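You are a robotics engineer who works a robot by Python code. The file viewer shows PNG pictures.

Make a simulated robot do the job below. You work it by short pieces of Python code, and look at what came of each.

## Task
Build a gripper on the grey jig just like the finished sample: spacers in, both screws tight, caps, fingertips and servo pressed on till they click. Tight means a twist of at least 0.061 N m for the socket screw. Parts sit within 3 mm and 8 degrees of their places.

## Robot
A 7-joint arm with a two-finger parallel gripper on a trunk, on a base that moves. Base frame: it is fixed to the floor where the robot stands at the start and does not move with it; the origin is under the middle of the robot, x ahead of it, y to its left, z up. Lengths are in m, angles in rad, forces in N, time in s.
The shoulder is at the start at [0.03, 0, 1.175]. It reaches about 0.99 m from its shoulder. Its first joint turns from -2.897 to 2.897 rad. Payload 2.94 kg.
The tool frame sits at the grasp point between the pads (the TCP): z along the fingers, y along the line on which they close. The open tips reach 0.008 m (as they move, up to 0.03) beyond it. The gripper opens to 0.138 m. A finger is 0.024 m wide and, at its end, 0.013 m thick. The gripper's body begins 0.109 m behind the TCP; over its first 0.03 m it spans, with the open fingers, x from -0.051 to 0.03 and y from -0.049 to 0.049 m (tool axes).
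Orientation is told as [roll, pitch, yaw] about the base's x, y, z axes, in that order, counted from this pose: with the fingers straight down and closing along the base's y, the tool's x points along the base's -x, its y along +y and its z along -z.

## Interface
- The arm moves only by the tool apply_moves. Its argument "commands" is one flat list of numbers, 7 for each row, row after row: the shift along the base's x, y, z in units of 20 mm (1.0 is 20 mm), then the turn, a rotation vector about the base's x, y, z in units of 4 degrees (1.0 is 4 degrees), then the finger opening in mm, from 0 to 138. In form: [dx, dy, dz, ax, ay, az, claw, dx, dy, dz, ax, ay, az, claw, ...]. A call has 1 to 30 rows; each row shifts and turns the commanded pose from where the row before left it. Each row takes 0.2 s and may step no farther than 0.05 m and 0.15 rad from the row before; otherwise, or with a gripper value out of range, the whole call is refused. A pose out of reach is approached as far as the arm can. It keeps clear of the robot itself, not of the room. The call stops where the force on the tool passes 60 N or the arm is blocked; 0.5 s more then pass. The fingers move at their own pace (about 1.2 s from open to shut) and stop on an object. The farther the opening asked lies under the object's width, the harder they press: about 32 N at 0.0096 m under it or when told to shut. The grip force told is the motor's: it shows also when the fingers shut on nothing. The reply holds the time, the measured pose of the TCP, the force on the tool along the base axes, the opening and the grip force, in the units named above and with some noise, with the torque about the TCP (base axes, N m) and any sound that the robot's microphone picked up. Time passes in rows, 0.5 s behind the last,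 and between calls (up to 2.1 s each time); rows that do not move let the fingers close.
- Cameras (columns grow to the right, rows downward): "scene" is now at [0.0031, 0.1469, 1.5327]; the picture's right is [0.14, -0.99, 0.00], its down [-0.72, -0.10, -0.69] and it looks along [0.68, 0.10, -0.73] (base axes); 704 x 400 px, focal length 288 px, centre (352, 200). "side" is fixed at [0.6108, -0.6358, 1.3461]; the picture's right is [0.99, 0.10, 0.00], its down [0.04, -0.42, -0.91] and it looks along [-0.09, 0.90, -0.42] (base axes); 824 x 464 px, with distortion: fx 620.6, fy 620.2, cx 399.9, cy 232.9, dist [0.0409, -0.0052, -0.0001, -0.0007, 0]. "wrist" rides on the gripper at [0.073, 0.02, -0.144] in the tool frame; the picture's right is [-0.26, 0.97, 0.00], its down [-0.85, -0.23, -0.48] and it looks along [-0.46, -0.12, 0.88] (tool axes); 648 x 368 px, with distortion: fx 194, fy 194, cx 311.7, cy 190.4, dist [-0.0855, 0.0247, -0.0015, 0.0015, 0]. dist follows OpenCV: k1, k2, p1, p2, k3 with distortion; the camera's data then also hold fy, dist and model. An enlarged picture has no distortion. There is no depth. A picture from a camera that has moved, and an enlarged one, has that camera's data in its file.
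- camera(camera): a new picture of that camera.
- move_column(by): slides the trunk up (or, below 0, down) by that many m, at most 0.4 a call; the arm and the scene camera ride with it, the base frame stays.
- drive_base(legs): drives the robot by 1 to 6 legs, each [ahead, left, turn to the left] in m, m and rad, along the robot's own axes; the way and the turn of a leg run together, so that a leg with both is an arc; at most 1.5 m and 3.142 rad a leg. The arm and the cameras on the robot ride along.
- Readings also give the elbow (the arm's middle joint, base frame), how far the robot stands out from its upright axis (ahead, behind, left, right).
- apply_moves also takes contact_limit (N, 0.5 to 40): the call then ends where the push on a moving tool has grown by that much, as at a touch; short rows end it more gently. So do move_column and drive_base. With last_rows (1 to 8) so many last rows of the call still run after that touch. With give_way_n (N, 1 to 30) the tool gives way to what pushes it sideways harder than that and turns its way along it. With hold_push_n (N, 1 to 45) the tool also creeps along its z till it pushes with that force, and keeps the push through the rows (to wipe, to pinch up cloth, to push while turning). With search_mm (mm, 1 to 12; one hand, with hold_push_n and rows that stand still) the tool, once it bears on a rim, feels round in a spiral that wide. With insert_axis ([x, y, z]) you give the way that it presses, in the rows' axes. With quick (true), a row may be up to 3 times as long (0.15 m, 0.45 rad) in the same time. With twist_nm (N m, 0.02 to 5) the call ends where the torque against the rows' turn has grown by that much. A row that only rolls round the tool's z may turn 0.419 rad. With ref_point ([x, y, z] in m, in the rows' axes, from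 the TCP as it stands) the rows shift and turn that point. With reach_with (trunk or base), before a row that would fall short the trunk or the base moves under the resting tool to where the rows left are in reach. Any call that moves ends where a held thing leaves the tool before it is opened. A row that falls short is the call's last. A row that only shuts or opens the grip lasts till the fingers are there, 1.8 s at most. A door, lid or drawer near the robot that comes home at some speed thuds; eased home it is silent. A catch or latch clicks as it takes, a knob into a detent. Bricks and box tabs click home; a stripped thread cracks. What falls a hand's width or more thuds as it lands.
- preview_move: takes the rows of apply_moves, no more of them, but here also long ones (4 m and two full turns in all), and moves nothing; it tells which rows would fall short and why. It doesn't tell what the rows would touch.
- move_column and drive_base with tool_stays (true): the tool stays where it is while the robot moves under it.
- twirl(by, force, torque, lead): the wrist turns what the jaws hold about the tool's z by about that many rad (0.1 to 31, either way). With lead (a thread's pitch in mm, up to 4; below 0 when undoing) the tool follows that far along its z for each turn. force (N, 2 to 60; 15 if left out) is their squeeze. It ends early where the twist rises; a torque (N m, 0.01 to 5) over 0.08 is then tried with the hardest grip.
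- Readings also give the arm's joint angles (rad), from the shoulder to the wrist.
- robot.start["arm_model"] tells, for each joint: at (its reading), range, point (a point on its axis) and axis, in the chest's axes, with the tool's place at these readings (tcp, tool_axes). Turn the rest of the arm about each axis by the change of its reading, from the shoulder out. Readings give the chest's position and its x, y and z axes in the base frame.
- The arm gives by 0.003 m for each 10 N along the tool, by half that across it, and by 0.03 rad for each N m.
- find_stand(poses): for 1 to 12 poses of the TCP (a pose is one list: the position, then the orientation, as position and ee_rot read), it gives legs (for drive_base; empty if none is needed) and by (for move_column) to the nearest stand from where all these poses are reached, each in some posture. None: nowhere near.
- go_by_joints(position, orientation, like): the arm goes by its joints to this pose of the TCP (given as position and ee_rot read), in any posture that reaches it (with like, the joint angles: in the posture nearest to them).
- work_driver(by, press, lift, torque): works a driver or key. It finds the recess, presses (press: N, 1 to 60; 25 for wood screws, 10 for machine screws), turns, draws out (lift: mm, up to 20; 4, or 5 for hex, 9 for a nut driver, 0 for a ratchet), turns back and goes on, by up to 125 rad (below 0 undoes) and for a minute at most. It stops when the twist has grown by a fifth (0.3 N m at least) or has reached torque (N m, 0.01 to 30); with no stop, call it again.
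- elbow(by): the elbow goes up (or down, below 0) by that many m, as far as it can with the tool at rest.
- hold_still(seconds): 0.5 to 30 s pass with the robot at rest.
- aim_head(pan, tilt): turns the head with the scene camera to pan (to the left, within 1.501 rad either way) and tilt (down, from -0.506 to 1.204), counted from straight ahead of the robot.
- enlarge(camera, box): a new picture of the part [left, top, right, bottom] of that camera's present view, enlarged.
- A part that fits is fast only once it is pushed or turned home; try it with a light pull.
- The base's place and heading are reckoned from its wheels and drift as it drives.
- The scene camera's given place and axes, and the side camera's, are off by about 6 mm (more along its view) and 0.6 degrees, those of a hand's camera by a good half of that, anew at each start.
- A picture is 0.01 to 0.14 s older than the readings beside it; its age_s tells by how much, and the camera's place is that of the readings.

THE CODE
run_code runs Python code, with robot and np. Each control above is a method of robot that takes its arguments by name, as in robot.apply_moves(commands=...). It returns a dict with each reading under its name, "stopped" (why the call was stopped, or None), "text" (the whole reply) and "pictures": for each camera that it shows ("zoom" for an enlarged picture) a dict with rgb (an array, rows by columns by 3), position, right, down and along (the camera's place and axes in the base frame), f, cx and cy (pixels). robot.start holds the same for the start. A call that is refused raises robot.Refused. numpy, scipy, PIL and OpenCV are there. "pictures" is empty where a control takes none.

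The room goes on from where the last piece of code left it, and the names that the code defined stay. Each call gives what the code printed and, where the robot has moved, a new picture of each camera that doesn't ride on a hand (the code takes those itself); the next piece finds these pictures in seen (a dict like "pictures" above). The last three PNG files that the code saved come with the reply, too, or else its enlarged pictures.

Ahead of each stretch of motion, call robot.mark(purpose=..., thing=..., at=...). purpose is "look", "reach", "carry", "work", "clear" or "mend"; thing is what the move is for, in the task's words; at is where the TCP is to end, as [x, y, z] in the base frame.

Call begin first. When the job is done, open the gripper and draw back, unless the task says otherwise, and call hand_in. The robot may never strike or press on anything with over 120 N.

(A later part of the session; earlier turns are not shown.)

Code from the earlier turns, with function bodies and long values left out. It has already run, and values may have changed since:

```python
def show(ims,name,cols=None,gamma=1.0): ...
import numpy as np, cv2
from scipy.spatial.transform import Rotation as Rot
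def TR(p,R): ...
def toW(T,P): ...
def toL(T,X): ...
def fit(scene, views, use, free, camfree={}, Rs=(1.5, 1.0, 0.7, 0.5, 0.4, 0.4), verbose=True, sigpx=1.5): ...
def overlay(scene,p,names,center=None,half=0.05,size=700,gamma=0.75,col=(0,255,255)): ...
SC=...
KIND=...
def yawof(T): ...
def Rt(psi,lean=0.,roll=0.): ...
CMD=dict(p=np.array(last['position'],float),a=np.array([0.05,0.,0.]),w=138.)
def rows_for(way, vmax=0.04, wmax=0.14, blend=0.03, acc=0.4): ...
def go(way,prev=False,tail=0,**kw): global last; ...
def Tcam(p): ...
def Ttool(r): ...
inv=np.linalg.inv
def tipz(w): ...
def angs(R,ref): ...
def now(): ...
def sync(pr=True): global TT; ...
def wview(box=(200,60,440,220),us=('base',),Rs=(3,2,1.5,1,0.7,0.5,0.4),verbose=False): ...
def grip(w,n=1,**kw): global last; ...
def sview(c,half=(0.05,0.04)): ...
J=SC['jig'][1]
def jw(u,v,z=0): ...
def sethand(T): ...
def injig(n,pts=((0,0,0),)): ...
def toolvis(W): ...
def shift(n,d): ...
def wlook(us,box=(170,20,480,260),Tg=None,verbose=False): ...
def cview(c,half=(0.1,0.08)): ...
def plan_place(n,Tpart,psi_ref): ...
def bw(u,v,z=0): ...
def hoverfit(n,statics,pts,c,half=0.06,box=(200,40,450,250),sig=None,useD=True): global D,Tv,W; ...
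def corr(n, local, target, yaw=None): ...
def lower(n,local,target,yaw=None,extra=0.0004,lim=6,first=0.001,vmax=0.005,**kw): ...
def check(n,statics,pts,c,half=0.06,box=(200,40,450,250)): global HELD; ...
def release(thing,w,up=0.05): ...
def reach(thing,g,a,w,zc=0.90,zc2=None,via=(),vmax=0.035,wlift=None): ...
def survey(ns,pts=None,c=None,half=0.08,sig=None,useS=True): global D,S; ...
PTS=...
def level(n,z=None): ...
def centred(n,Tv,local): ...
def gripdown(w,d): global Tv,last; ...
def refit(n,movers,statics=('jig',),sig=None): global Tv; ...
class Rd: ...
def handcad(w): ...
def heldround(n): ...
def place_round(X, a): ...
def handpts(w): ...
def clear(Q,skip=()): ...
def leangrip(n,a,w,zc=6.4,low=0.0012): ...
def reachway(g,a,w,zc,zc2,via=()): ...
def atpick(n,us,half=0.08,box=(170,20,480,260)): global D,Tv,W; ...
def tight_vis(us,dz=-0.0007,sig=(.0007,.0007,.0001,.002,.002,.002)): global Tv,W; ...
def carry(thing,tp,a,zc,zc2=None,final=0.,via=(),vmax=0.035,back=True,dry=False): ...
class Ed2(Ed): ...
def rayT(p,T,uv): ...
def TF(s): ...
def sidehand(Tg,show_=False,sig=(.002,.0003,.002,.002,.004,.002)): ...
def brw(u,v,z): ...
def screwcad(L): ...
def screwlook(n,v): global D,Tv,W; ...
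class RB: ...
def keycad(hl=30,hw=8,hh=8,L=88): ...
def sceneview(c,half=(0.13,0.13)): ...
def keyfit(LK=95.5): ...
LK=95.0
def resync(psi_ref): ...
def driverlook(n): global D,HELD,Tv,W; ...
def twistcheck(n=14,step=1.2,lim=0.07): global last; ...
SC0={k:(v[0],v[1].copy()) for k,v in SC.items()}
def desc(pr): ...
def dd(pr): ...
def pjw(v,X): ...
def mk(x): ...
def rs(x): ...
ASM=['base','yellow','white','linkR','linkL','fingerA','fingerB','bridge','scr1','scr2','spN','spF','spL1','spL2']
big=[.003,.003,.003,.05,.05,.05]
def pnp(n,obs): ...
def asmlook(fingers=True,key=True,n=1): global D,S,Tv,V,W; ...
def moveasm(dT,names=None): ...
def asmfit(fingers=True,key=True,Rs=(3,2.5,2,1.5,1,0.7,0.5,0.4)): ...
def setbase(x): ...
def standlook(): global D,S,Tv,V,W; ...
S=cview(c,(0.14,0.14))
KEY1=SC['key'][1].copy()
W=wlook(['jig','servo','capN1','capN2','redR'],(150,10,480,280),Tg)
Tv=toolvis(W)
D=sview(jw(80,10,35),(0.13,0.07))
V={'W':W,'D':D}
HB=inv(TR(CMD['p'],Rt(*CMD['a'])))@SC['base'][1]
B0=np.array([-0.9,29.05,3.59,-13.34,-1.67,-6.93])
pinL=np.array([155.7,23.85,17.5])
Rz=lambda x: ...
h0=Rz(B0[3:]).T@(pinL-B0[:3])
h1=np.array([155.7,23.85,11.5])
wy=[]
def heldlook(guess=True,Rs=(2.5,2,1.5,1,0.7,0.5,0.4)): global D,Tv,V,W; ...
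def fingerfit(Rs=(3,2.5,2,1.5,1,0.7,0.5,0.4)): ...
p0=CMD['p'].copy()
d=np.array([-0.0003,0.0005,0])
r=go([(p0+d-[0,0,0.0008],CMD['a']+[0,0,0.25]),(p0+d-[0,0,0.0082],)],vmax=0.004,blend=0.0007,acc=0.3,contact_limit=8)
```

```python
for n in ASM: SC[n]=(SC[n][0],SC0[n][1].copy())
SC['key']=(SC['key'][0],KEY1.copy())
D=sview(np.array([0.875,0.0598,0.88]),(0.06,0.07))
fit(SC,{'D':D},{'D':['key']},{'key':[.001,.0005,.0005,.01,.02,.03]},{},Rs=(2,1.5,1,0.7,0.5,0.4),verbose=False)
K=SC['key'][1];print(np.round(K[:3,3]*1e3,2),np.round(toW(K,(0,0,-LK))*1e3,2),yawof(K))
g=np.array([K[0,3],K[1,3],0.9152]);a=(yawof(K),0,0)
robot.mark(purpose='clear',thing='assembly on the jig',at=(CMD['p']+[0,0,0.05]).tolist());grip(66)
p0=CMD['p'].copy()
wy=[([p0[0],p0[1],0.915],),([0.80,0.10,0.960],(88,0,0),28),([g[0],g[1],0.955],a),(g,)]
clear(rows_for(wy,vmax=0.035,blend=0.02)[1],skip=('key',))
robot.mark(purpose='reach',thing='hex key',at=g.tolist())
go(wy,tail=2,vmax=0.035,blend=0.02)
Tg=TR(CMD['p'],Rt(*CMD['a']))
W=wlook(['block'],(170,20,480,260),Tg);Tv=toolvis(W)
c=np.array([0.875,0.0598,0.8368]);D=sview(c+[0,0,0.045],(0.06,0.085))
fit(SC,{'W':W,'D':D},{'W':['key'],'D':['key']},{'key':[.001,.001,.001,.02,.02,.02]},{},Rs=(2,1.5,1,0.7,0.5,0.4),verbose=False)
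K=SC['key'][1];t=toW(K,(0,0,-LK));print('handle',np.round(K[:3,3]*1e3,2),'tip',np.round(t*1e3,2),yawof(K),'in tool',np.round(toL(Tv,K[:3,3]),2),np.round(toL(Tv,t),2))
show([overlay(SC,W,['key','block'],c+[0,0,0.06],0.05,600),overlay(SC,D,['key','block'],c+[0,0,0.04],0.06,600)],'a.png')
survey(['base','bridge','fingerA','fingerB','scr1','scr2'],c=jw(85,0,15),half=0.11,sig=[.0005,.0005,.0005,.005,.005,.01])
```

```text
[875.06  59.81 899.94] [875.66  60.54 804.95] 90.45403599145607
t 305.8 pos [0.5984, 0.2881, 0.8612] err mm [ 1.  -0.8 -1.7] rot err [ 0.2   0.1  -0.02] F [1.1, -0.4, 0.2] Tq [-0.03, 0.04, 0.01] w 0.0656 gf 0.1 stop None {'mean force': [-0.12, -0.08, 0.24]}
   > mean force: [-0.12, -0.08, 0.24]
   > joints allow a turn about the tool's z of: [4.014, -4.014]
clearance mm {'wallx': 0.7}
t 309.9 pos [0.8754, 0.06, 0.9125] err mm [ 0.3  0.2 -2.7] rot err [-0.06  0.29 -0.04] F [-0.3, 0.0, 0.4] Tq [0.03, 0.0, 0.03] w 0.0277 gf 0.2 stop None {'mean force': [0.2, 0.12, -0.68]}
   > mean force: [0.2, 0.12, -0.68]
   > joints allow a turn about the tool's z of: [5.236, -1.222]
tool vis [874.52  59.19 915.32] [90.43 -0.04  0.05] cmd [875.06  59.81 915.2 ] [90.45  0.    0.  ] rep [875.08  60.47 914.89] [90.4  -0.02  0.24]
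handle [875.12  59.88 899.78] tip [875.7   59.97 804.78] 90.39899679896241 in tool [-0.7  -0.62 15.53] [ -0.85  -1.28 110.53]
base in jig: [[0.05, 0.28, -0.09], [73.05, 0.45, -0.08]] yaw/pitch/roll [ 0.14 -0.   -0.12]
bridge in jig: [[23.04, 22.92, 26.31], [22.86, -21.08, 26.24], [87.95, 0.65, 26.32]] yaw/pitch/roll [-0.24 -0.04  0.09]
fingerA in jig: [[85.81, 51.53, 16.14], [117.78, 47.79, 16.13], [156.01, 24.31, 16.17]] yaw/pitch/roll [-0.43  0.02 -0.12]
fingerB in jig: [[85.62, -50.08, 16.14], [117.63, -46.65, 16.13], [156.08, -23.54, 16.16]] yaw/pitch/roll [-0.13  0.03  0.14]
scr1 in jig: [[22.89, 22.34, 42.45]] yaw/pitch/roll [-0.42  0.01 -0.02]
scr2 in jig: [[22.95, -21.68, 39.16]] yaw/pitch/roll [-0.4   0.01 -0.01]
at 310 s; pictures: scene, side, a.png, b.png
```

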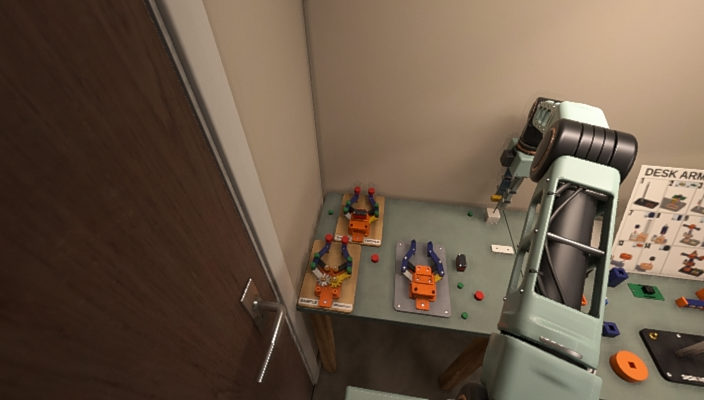

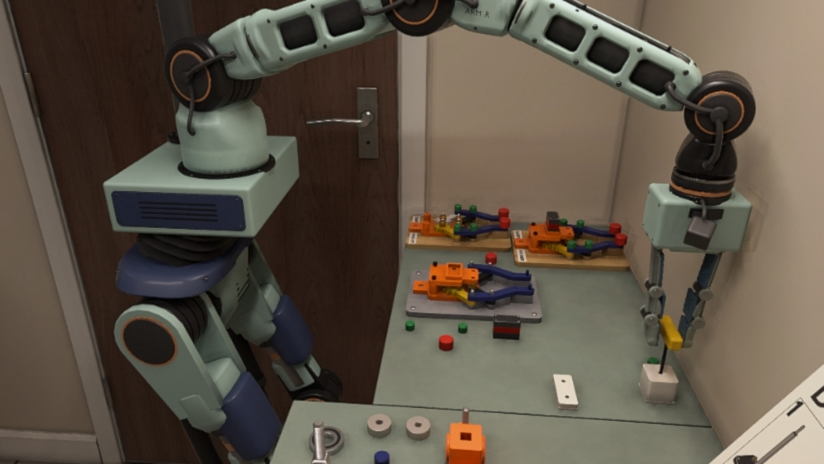

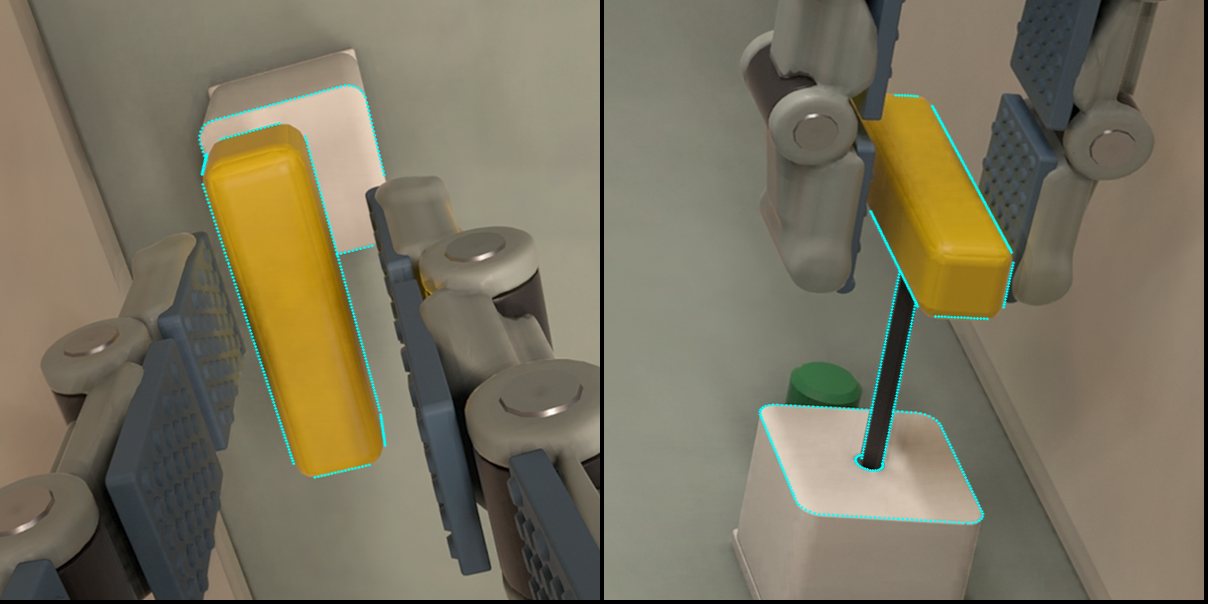

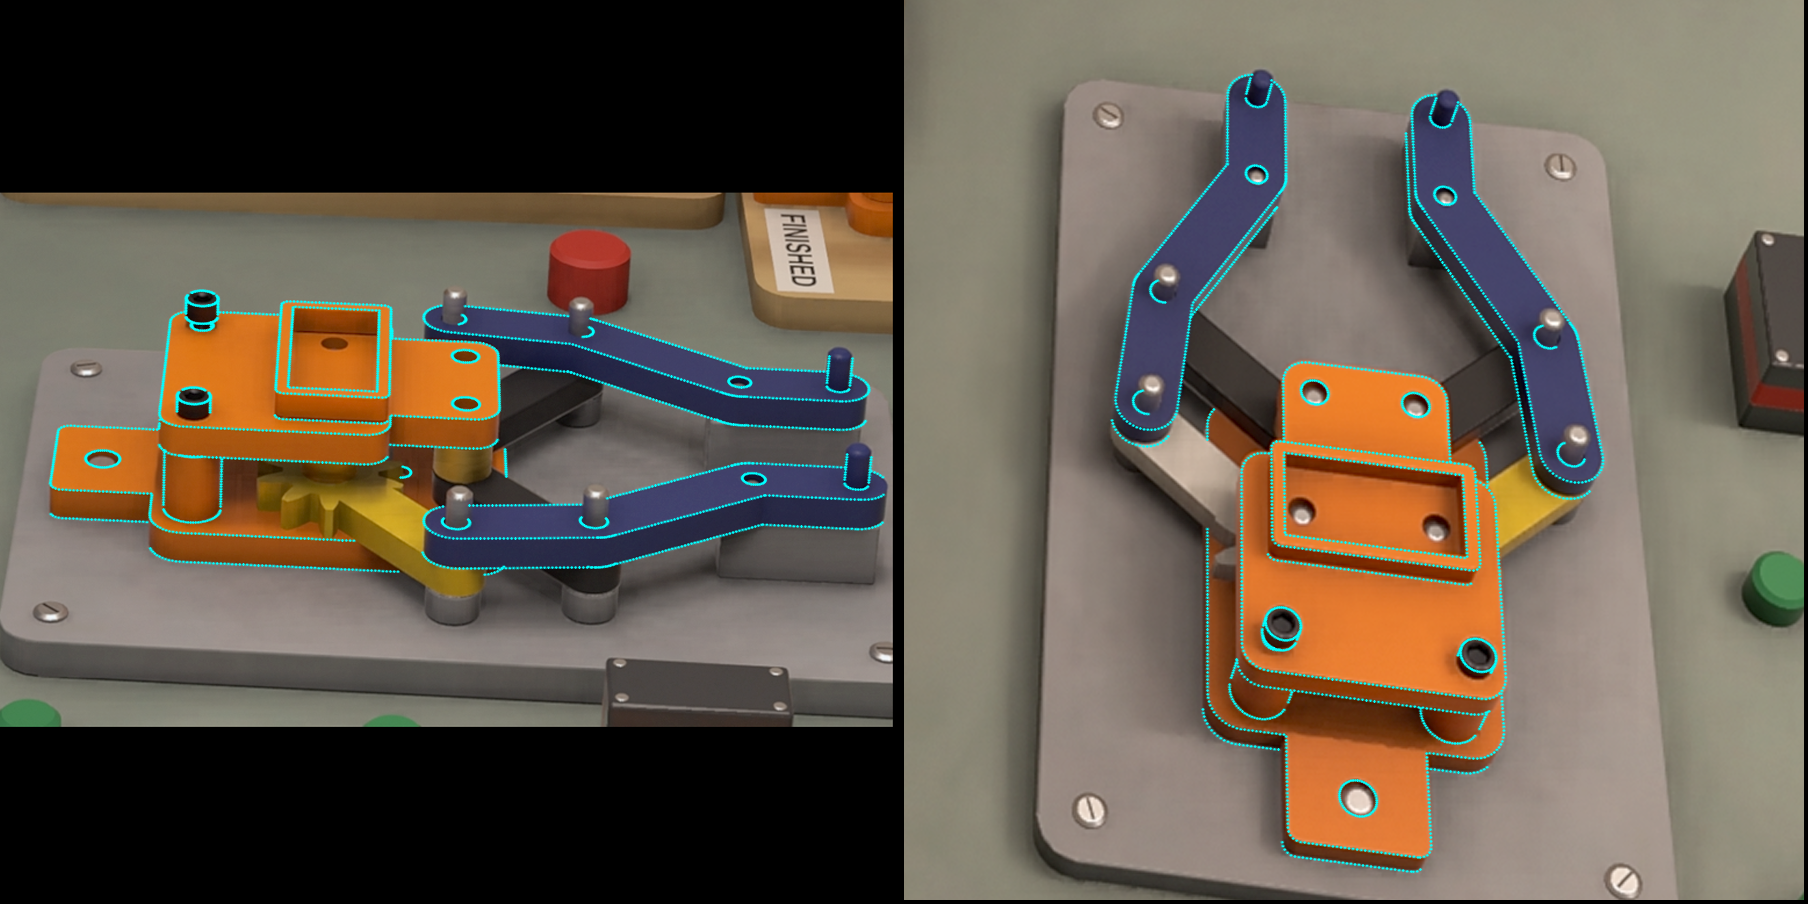

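```python
gripdown(0,[0.0005,0.0007,0])
HELD=centred('key',Tv,(0,0,0));print(np.round(toW(HELD,(0,0,0))*1e3,2),np.round(toW(HELD,(0,0,-LK))*1e3,2))
# squeezed between flat pads: the shaft lies in the tool's x-z plane
t=toW(HELD,(0,0,-LK));t[1]=0.0004
Ra=Rt(*CMD['a']);tp=jw(22.9,22.3,48.6)-Ra@t;print(tp)
p0=CMD['p'].copy()
wy=[([p0[0],p0[1],0.978],),([0.80,0.11,0.984],),(tp+[0,0,0.014],),(tp,)]
robot.mark(purpose='carry',thing='hex key to the left socket screw',at=tp.tolist())
go(wy,tail=2,vmax=0.035,blend=0.012)
def overscrew(n):
    global W,D,S,Tv,HELD
    W=wlook(['base','jig','bridge','fingerA','fingerB'],(170,20,480,260));Tv=toolvis(W)
    sc=SC[n][1][:3,3];SC['key']=(SC['key'][0],Tv@HELD);D=sview(sc+[0,0,0.055],(0.09,0.08));S=cview(sc+[0,0,0.03],(0.12,0.12))
    fit(SC,{'S':S},{'S':['jig','bridge']},{},{'S':[.001]*3+[.002]*3},Rs=(2,1.5,1,0.7,0.5),verbose=False)
    fit(SC,{'W':W,'D':D,'S':S},{'W':['key'],'D':['key'],'S':['key']},{'key':[.001,.001,.001,.02,.02,.01]},{},Rs=(2,1.5,1,0.7,0.5,0.4),verbose=False)
    K=SC['key'][1];print('handle',np.round(toL(J,K[:3,3]),2),'tip',np.round(toL(J,toW(K,(0,0,-LK))),2),'in tool',np.round(toL(Tv,K[:3,3]),2),np.round(toL(Tv,toW(K,(0,0,-LK))),2))
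    HELD=inv(Tv)@K
    show([overlay(SC,W,['key','bridge','scr1','scr2'],sc+[0,0,0.03],0.07,600),overlay(SC,D,['key','bridge','scr1','scr2'],sc+[0,0,0.003],0.02,600),overlay(SC,S,['key','bridge','scr1','scr2'],sc+[0,0,0.003],0.04,600)],'a.png')
overscrew('scr1')
```

```text
t 311.0 pos [0.8768, 0.0612, 0.9132] err mm [ 1.2  0.7 -2. ] rot err [-0.06  0.17 -0.04] F [-0.2, -0.5, -0.4] Tq [-0.02, 0.03, -0.02] w 0.016 gf 31.8 stop None {'mean force': [-0.06, 0.05, 0.1]}
   > mean force: [-0.06, 0.05, 0.1]
   > joints allow a turn about the tool's z of: [5.236, -1.222]
[-0.01  0.   15.54] [ -0.16  -0.67 110.53]
[0.5689 0.3099 0.9699]
t 314.8 pos [0.5715, 0.3088, 0.9693] err mm [ 2.6 -1.1 -0.6] rot err [-0.06  0.17 -0.04] F [-0.2, 0.1, 0.5] Tq [0.02, 0.0, -0.01] w 0.016 gf 32.1 stop None {'mean force': [-0.25, 0.13, -0.09]}
   > mean force: [-0.25, 0.13, -0.09]
   > joints allow a turn about the tool's z of: [5.585, -2.618]
tool vis [569.04 308.77 968.98] [90.37  0.1  -0.07] cmd [568.86 309.91 969.93] [90.45  0.    0.  ] rep [570.12 310.35 967.62] [90.36 -0.19  0.13]
handle [ 23.35  20.73 142.92] tip [22.73 20.96 47.92] in tool [ 0.3   0.15 15.26] [  0.24   0.89 110.26]
at 315 s; pictures: scene, side, a.png
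```

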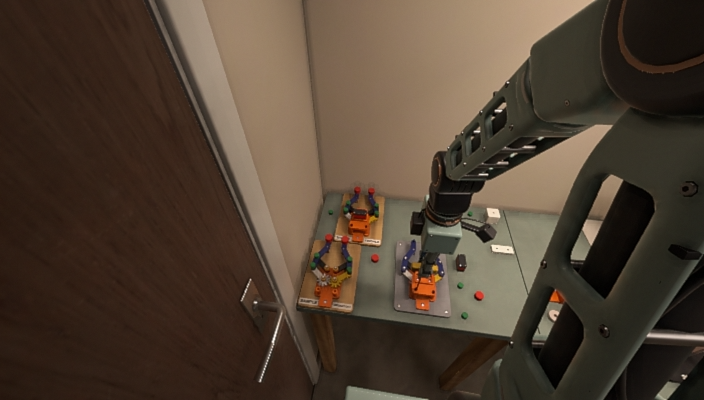

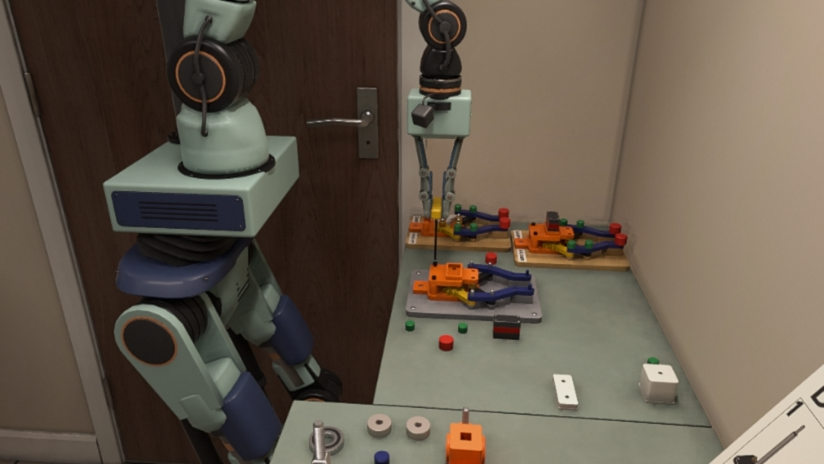

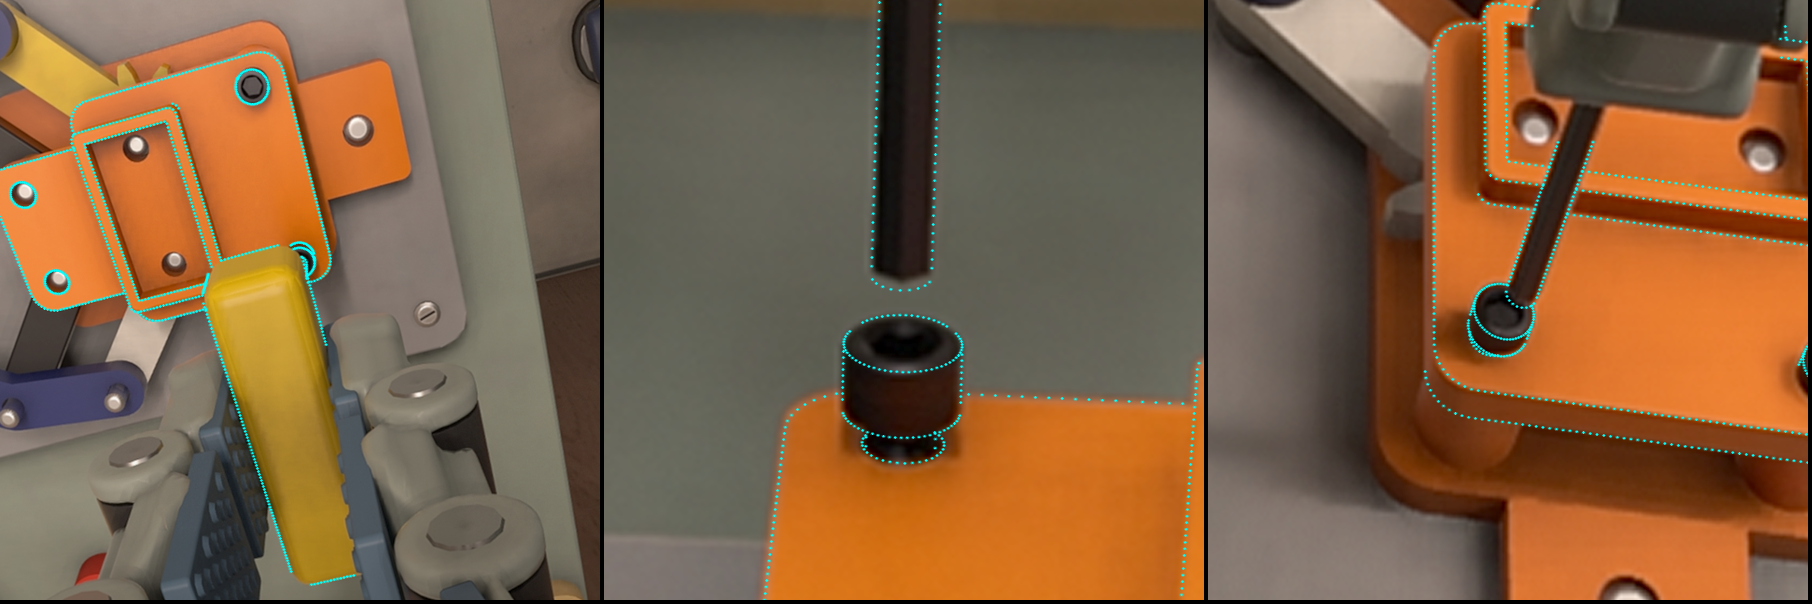

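```python
p1=CMD['p']+[0.0001,0.0012,-0.001]
robot.mark(purpose='work',thing='left socket screw',at=(p1-[0,0,0.011]).tolist())
go([(p1,)],vmax=0.004)
last=robot.work_driver(by=40,press=10,lift=5,torque=0.09);print(last['text'])
driverlook('scr1')
```

```text
t 315.5 pos [0.5699, 0.3099, 0.9666] err mm [ 0.9 -1.2 -2.3] rot err [-0.06  0.17 -0.04] F [-0.3, -0.5, 0.3] Tq [-0.03, 0.05, -0.03] w 0.016 gf 31.4 stop None {}
   > joints allow a turn about the tool's z of: [5.585, -2.618]
t: 376.4
position: [0.5679, 0.3098, 0.9671]
ee_rot: [-0.001, -0.011, 2.959]
force: [-0.7, -0.1, 0.3]
wrist_torque: [0.02, -0.03, -0.02]
gripper_width: 0.016
grasp_force: 31.9
joint angles: [-0.972, 0.407, -0.993, 2.33, 0.564, 0.674, 2.883]
elbow: [0.3497, 0.3917, 1.4995]
trunk travel left (down, up): [-0.395, 0.059]
robot x, y, heading: [0.2057, 0.2799, -0.002]
stands out: [0.456, 0.283, 0.283, 0.283]
chest position: [0.2062, 0.2798, 1.1738]
chest axes: [[1.0, 0.0005, 0.0002], [-0.0005, 1.0, 0.0], [-0.0002, 0.0, 1.0]]
head pan, tilt: [0.143, 0.813]
turned: 5.603
{'p': array([0.5671, 0.3095, 0.9681]), 'a': array([-190.4618,    0.6303,   -0.0573]), 'w': 0.0}
tool vis [568.59 309.98 966.97] [-190.69    0.98   -0.28] cmd [567.1 309.5 968.1] [-190.46    0.63   -0.06] rep [567.63 309.68 967.41] [-190.61    0.67   -0.11]
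scr1 in jig: [[22.38, 22.33, 40.54]] yaw/pitch/roll [-0.42  0.01 -0.02]
handle [ 22.84  22.02 141.42] tip [21.09 22.78 46.44] in tool [ 0.1   0.29 14.74] [ -0.14   0.36 109.74]
at 376 s; pictures: scene, side, a.png
```

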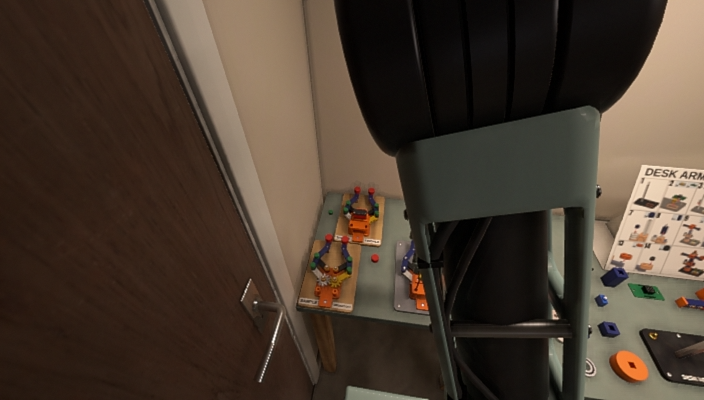

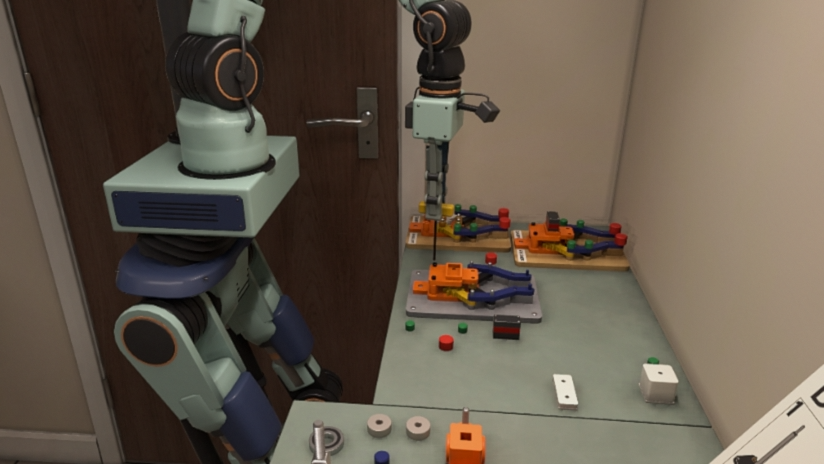

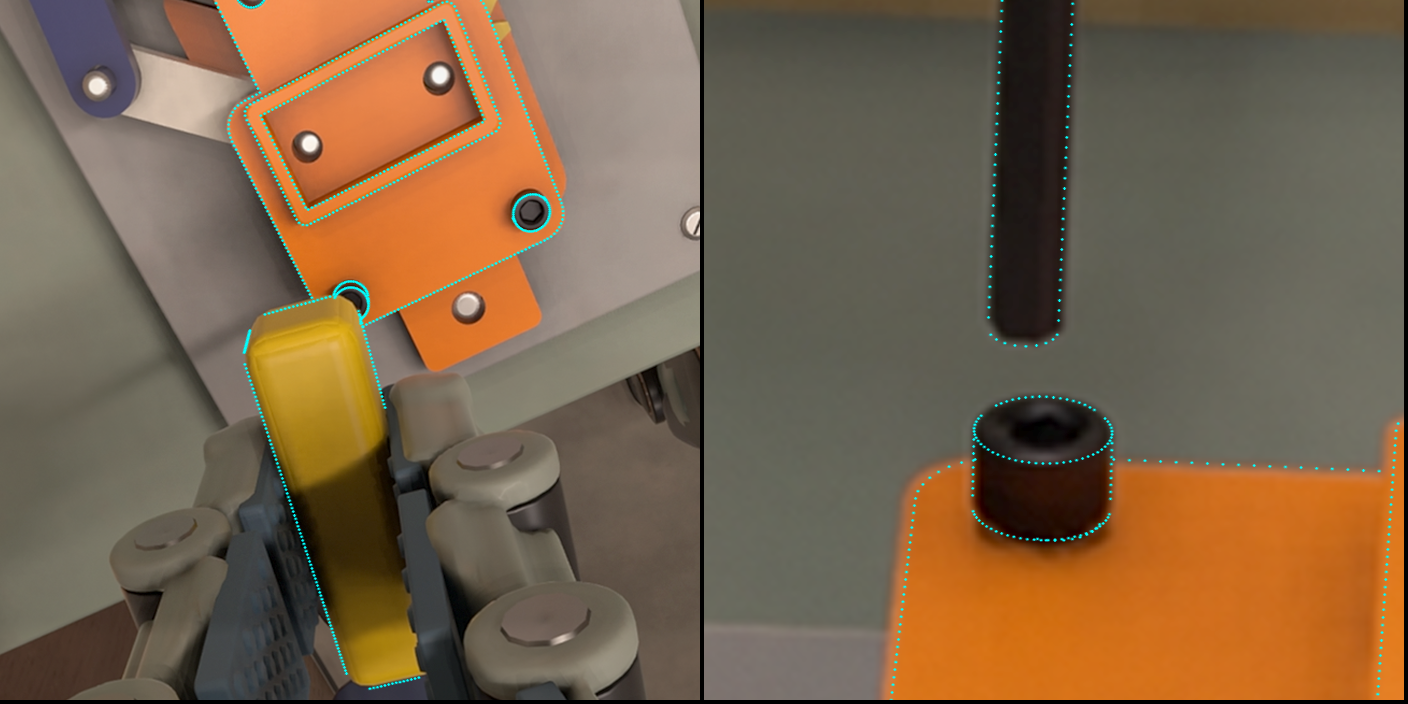

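```python
K=SC['key'][1];rv=np.cross(K[:3,2],[0,0,1.]);Rc=Rot.from_rotvec(rv).as_matrix()
tipn=Tv[:3,3]+Rc@(toW(K,(0,0,-LK))-Tv[:3,3]);d=jw(22.6,22.3,45.6)-tipn;print(np.degrees(rv),d*1e3)
a=angs(Rc@Rt(*CMD['a']),CMD['a'][0])
go([(CMD['p']+d,a)],vmax=0.004)
last=robot.work_driver(by=40,press=10,lift=5,torque=0.09);print(last['text'])
driverlook('scr1')
```

```text
[-0.4485 -1.0634  0.    ] [-0.5196  0.3937 -0.8247]
t 376.9 pos [0.5675, 0.3098, 0.9651] err mm [ 0.9 -0.1 -2.2] rot err [ 0.16  0.13 -0.29] F [0.4, -0.3, -1.5] Tq [0.0, -0.01, -0.01] w 0.016 gf 31.8 stop None {}
   > joints allow a turn about the tool's z of: [0.698, -6.283]
t: 429.5
position: [0.5698, 0.3086, 0.9564]
ee_rot: [-0.005, 0.0, -2.387]
force: [0.6, 0.1, 0.0]
wrist_torque: [-0.01, -0.03, 0.0]
gripper_width: 0.016
grasp_force: 31.3
joint angles: [-0.89, 0.405, -0.897, 2.342, 0.564, 0.62, 1.946]
elbow: [0.3585, 0.387, 1.4968]
trunk travel left (down, up): [-0.395, 0.058]
robot x, y, heading: [0.2057, 0.2799, -0.002]
stands out: [0.452, 0.283, 0.283, 0.283]
chest position: [0.2064, 0.2799, 1.1744]
chest axes: [[1.0, 0.0005, 0.0], [-0.0005, 1.0, 0.0], [0.0, 0.0, 1.0]]
head pan, tilt: [0.143, 0.813]
turned: 11.537
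stopped: the twist has grown
{'p': array([0.569 , 0.3083, 0.9574]), 'a': array([-136.765 ,   -0.    ,   -0.2865]), 'w': 0.0}
tool vis [568.07 309.39 956.99] [-136.77    0.19   -0.51] cmd [569.  308.3 957.4] [-136.77   -0.     -0.29] rep [569.33 308.52 957.08] [-136.75    0.13   -0.36]
scr1 in jig: [[22.45, 22.32, 38.9]] yaw/pitch/roll [-0.42  0.01 -0.02]
handle [ 23.02  21.87 131.67] tip [22.41 24.79 36.72] in tool [ 0.58  0.29 14.52] [  2.44  -1.42 109.48]
at 429 s; pictures: scene, side, a.png
```

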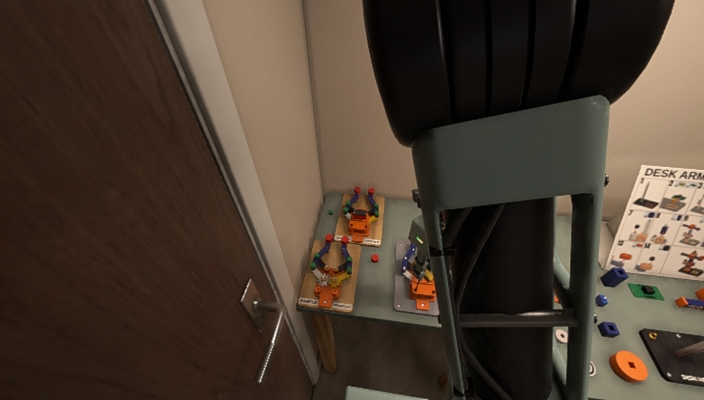

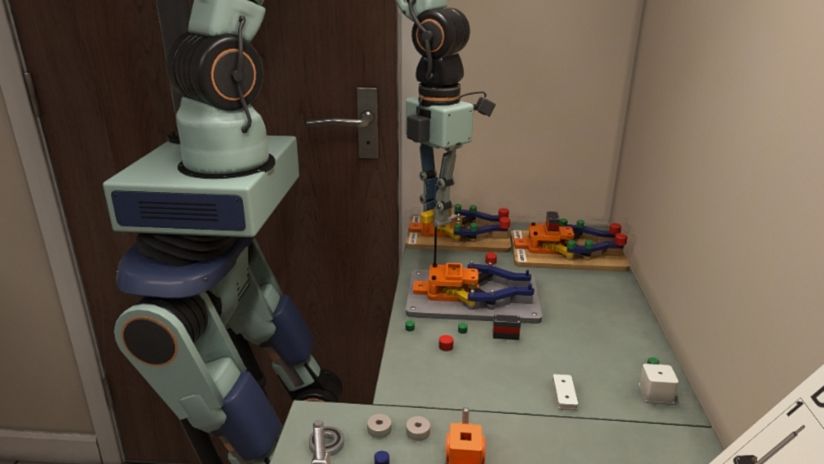

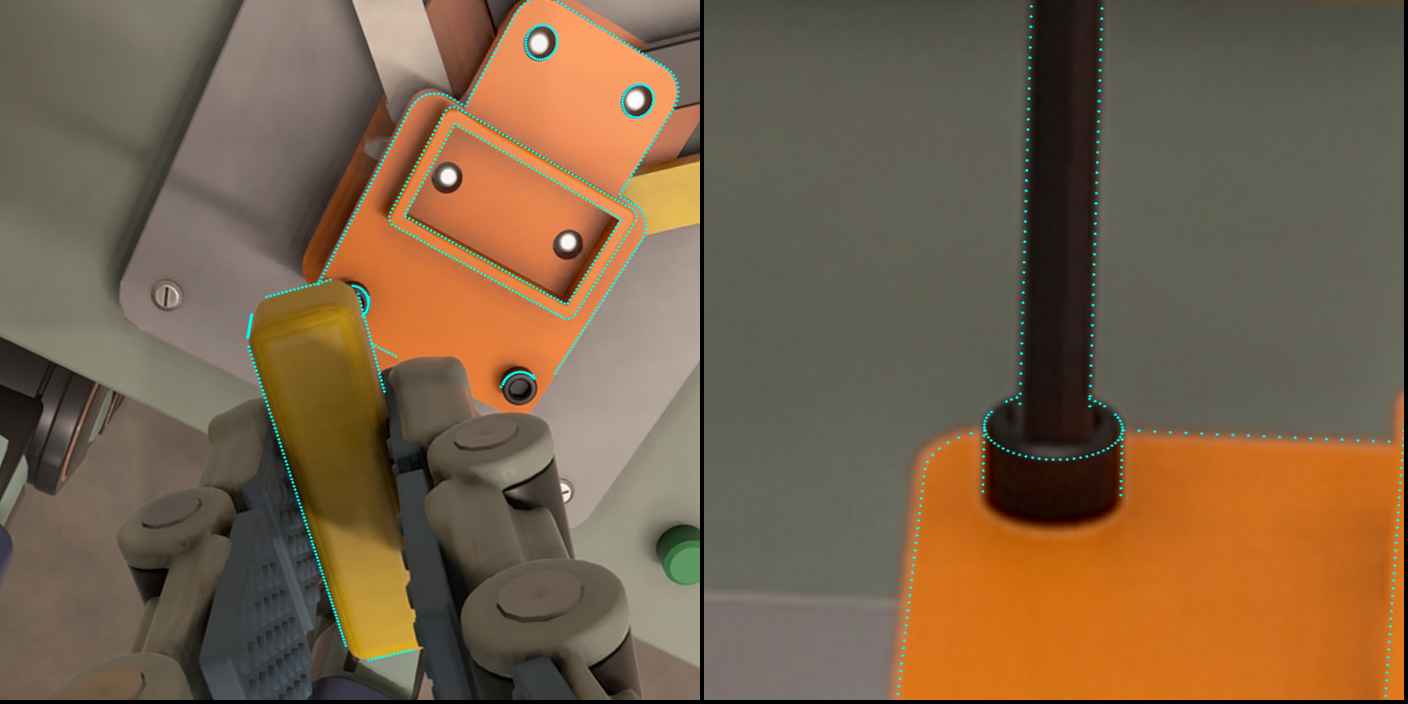

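```python
K=SC['key'][1].copy();tipw=toW(SC['scr1'][1],(0,0,-2.5));zk=K[:3,3]-tipw;zk/=np.linalg.norm(zk)
K[:3,:3]=Rot.from_rotvec(np.cross(K[:3,2],zk)).as_matrix()@K[:3,:3];SC['key']=(SC['key'][0],K);HELD=inv(Tv)@K
print(np.round(toW(HELD,(0,0,-LK))*1e3,2))
twistcheck()
```

```text
[  0.78   0.42 109.52]
t: 430.7
position: [0.5698, 0.3088, 0.9564]
ee_rot: [-0.008, 0.001, -2.444]
force: [0.1, -0.4, 0.9]
wrist_torque: [0.01, -0.01, 0.01]
gripper_width: 0.016
grasp_force: 32.0
 turned deg -3.265859432245689 stop: stopped in row 4: the torque grew by the amount asked; the commanded pose is now the measured one []
at 431 s; pictures: scene, side
```

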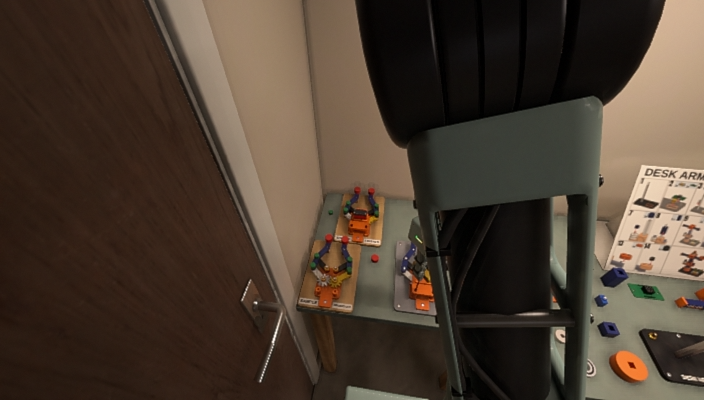

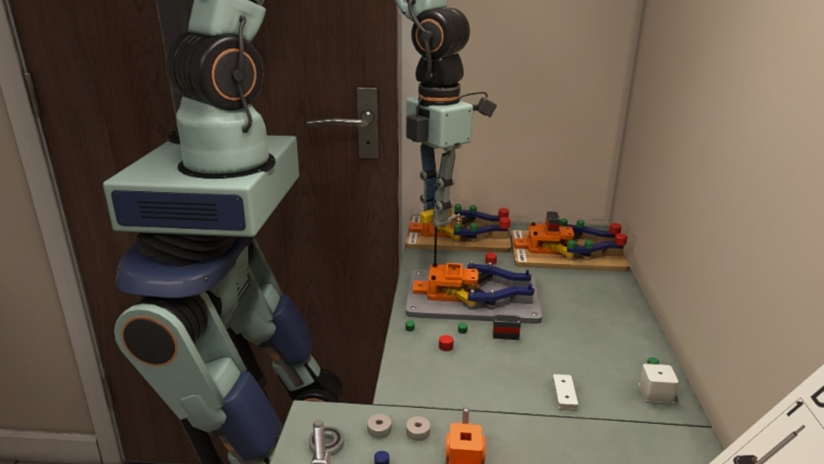

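```python
resync(-137)
p0=CMD['p'].copy()
robot.mark(purpose='clear',thing='hex key out of the left socket screw',at=(p0+[0,0,0.004]).tolist())
go([(p0,CMD['a']+[3.0,0,0]),(p0+[0,0,0.004],)],vmax=0.002,wmax=0.03,blend=0.0003,tail=3)
D=sview(jw(50,0,25),(0.09,0.05))
fit(SC,{'D':D},{'D':['base','bridge']},{n:[.0005,.0001,.002,.02,.02,0] for n in ('base','bridge')},{},Rs=(2.5,2,1.5,1,0.7,0.5,0.4),verbose=False)
injig('base',PTS['base']);injig('bridge',PTS['bridge'])
show([overlay(SC,D,['base','jig'],jw(35,0,20),0.055,900),overlay(SC,D,[],jw(22.5,22.3,40),0.015,900)],'a.png')
```

```text
{'p': array([0.569 , 0.3085, 0.9574]), 'a': array([-140.0309,   -0.0573,   -0.4584]), 'w': 0.0}
t 432.5 pos [0.5694, 0.3078, 0.9593] err mm [ 0.4 -0.7 -2.1] rot err [-0.42 -0.39  0.21] F [2.0, -1.5, -0.9] Tq [-0.05, -0.19, 0.04] w 0.016 gf 31.2 stop None {'mean force': [1.54, -0.61, -2.03]}
   > mean force: [1.54, -0.61, -2.03]
   > joints allow a turn about the tool's z of: [1.571, -6.283]
base in jig: [[-0.38, 0.28, 3.2], [72.57, 0.55, 0.6]] yaw/pitch/roll [0.22 2.04 0.58]
bridge in jig: [[23.41, 22.91, 29.18], [23.22, -21.08, 28.23], [88.28, 0.66, 26.73]] yaw/pitch/roll [-0.22  1.74  1.24]
at 433 s; pictures: scene, side, a.png
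```

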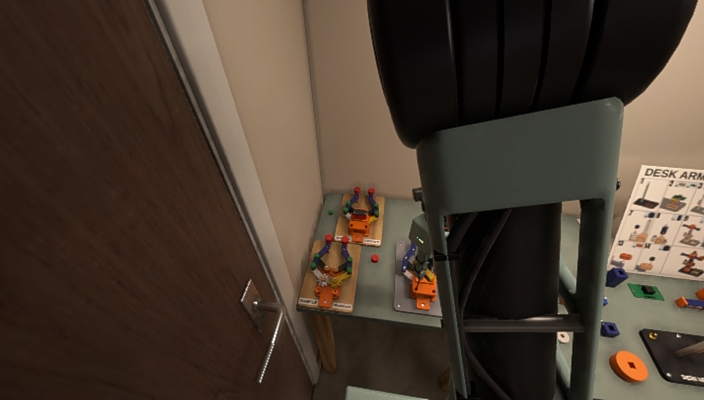

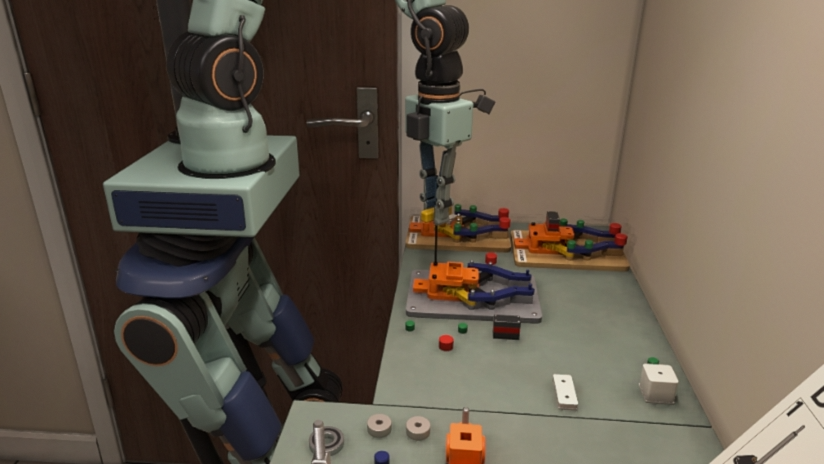

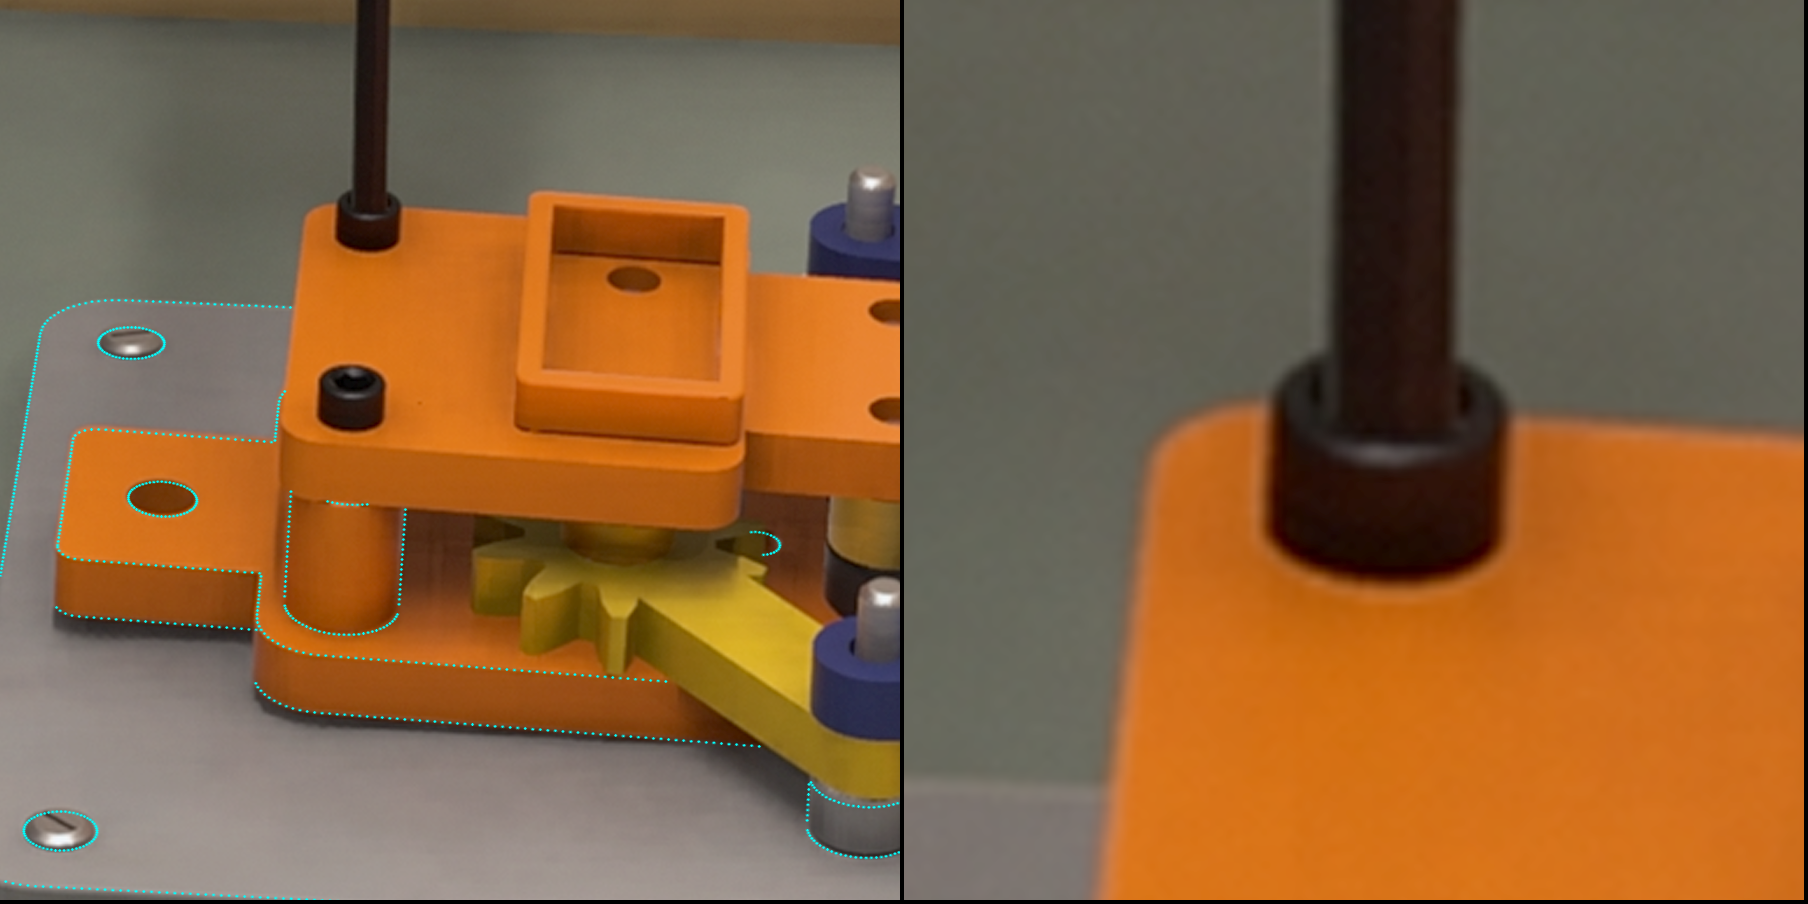

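```python
for i in range(2):
    r=robot.hold_still(seconds=1.0);print(r['mean force'],r['force'],r['wrist_torque'],r['ee_rot'],r['position'])
D=sview(jw(50,0,25),(0.09,0.05))
fit(SC,{'D':D},{'D':['base','bridge']},{n:[.0005,.0001,.002,.02,.02,0] for n in ('base','bridge')},{},Rs=(2.5,2,1.5,1,0.7,0.5,0.4),verbose=False)
injig('base',PTS['base']);injig('bridge',PTS['bridge'])
```

```text
[1.53, -0.6, -2.11] [2.2, -0.3, -1.2] [-0.05, -0.16, 0.0] [0.0, 0.001, -2.388] [0.5693, 0.3078, 0.9593]
[1.49, -0.47, -2.11] [0.8, -1.0, -2.4] [-0.05, -0.14, 0.0] [0.0, 0.001, -2.388] [0.5692, 0.3078, 0.9593]
base in jig: [[-0.38, 0.27, 2.97], [72.59, 0.57, 0.97]] yaw/pitch/roll [0.24 1.57 1.18]
bridge in jig: [[23.25, 22.9, 28.91], [23.06, -21.09, 27.88], [88.14, 0.66, 26.78]] yaw/pitch/roll [-0.22  1.42  1.34]
at 435 s; pictures: scene, side, 1476_zoom.png
```

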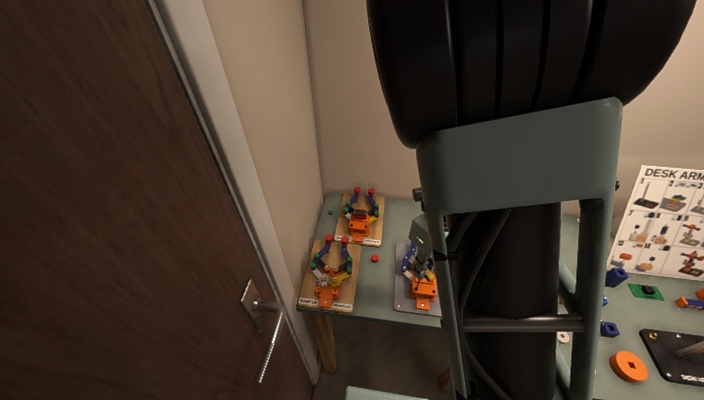

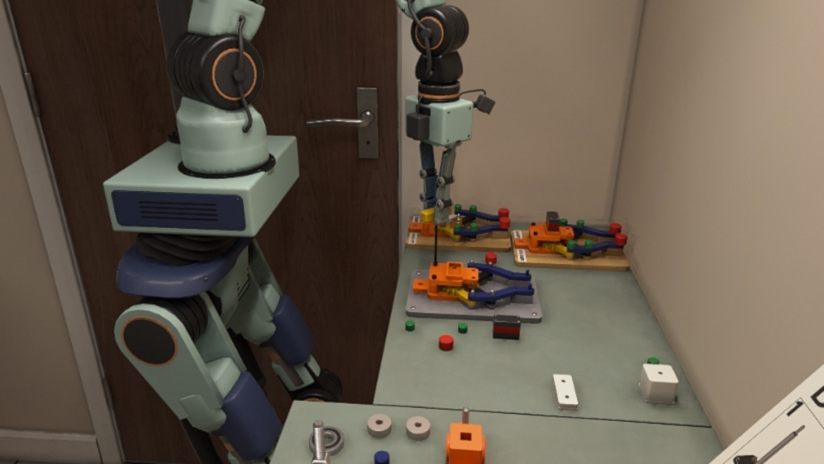

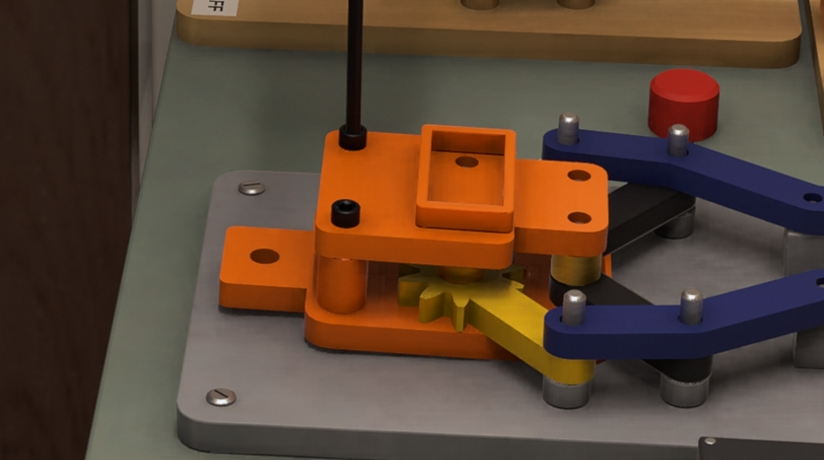

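```python
p0=CMD['p'].copy()
robot.mark(purpose='mend',thing='hex key pinched in the left socket screw',at=p0.tolist())
go([(p0+[0.0014,-0.0005,0],)],vmax=0.001,tail=3)
def basez():
    global D
    D=sview(jw(50,0,25),(0.09,0.05))
    fit(SC,{'D':D},{'D':['base','bridge']},{n:[.0005,.0001,.002,.02,.02,0] for n in ('base','bridge')},{},Rs=(2.5,2,1.5,1,0.7,0.5,0.4),verbose=False)
    injig('base',PTS['base']);injig('bridge',PTS['bridge'])
    show([overlay(SC,D,['base','jig'],jw(35,0,20),0.055,700),overlay(SC,D,[],jw(22.5,22.3,40),0.015,700)],'a.png')
basez()
```

```text
t 436.0 pos [0.57, 0.3088, 0.9602] err mm [-0.4  0.8 -1.2] rot err [-0.17 -0.24  0.21] F [-0.1, 0.3, -1.1] Tq [0.0, 0.01, -0.07] w 0.016 gf 31.7 stop None {'mean force': [0.3, -0.31, -1.05]}
   > mean force: [0.3, -0.31, -1.05]
   > joints allow a turn about the tool's z of: [1.571, -6.283]
base in jig: [[-0.34, 0.26, 3.95], [72.6, 0.54, 1.0]] yaw/pitch/roll [0.22 2.32 0.75]
bridge in jig: [[23.61, 22.9, 29.53], [23.41, -21.1, 28.82], [88.46, 0.64, 26.7]] yaw/pitch/roll [-0.23  2.18  0.93]
at 436 s; pictures: scene, side, a.png
```

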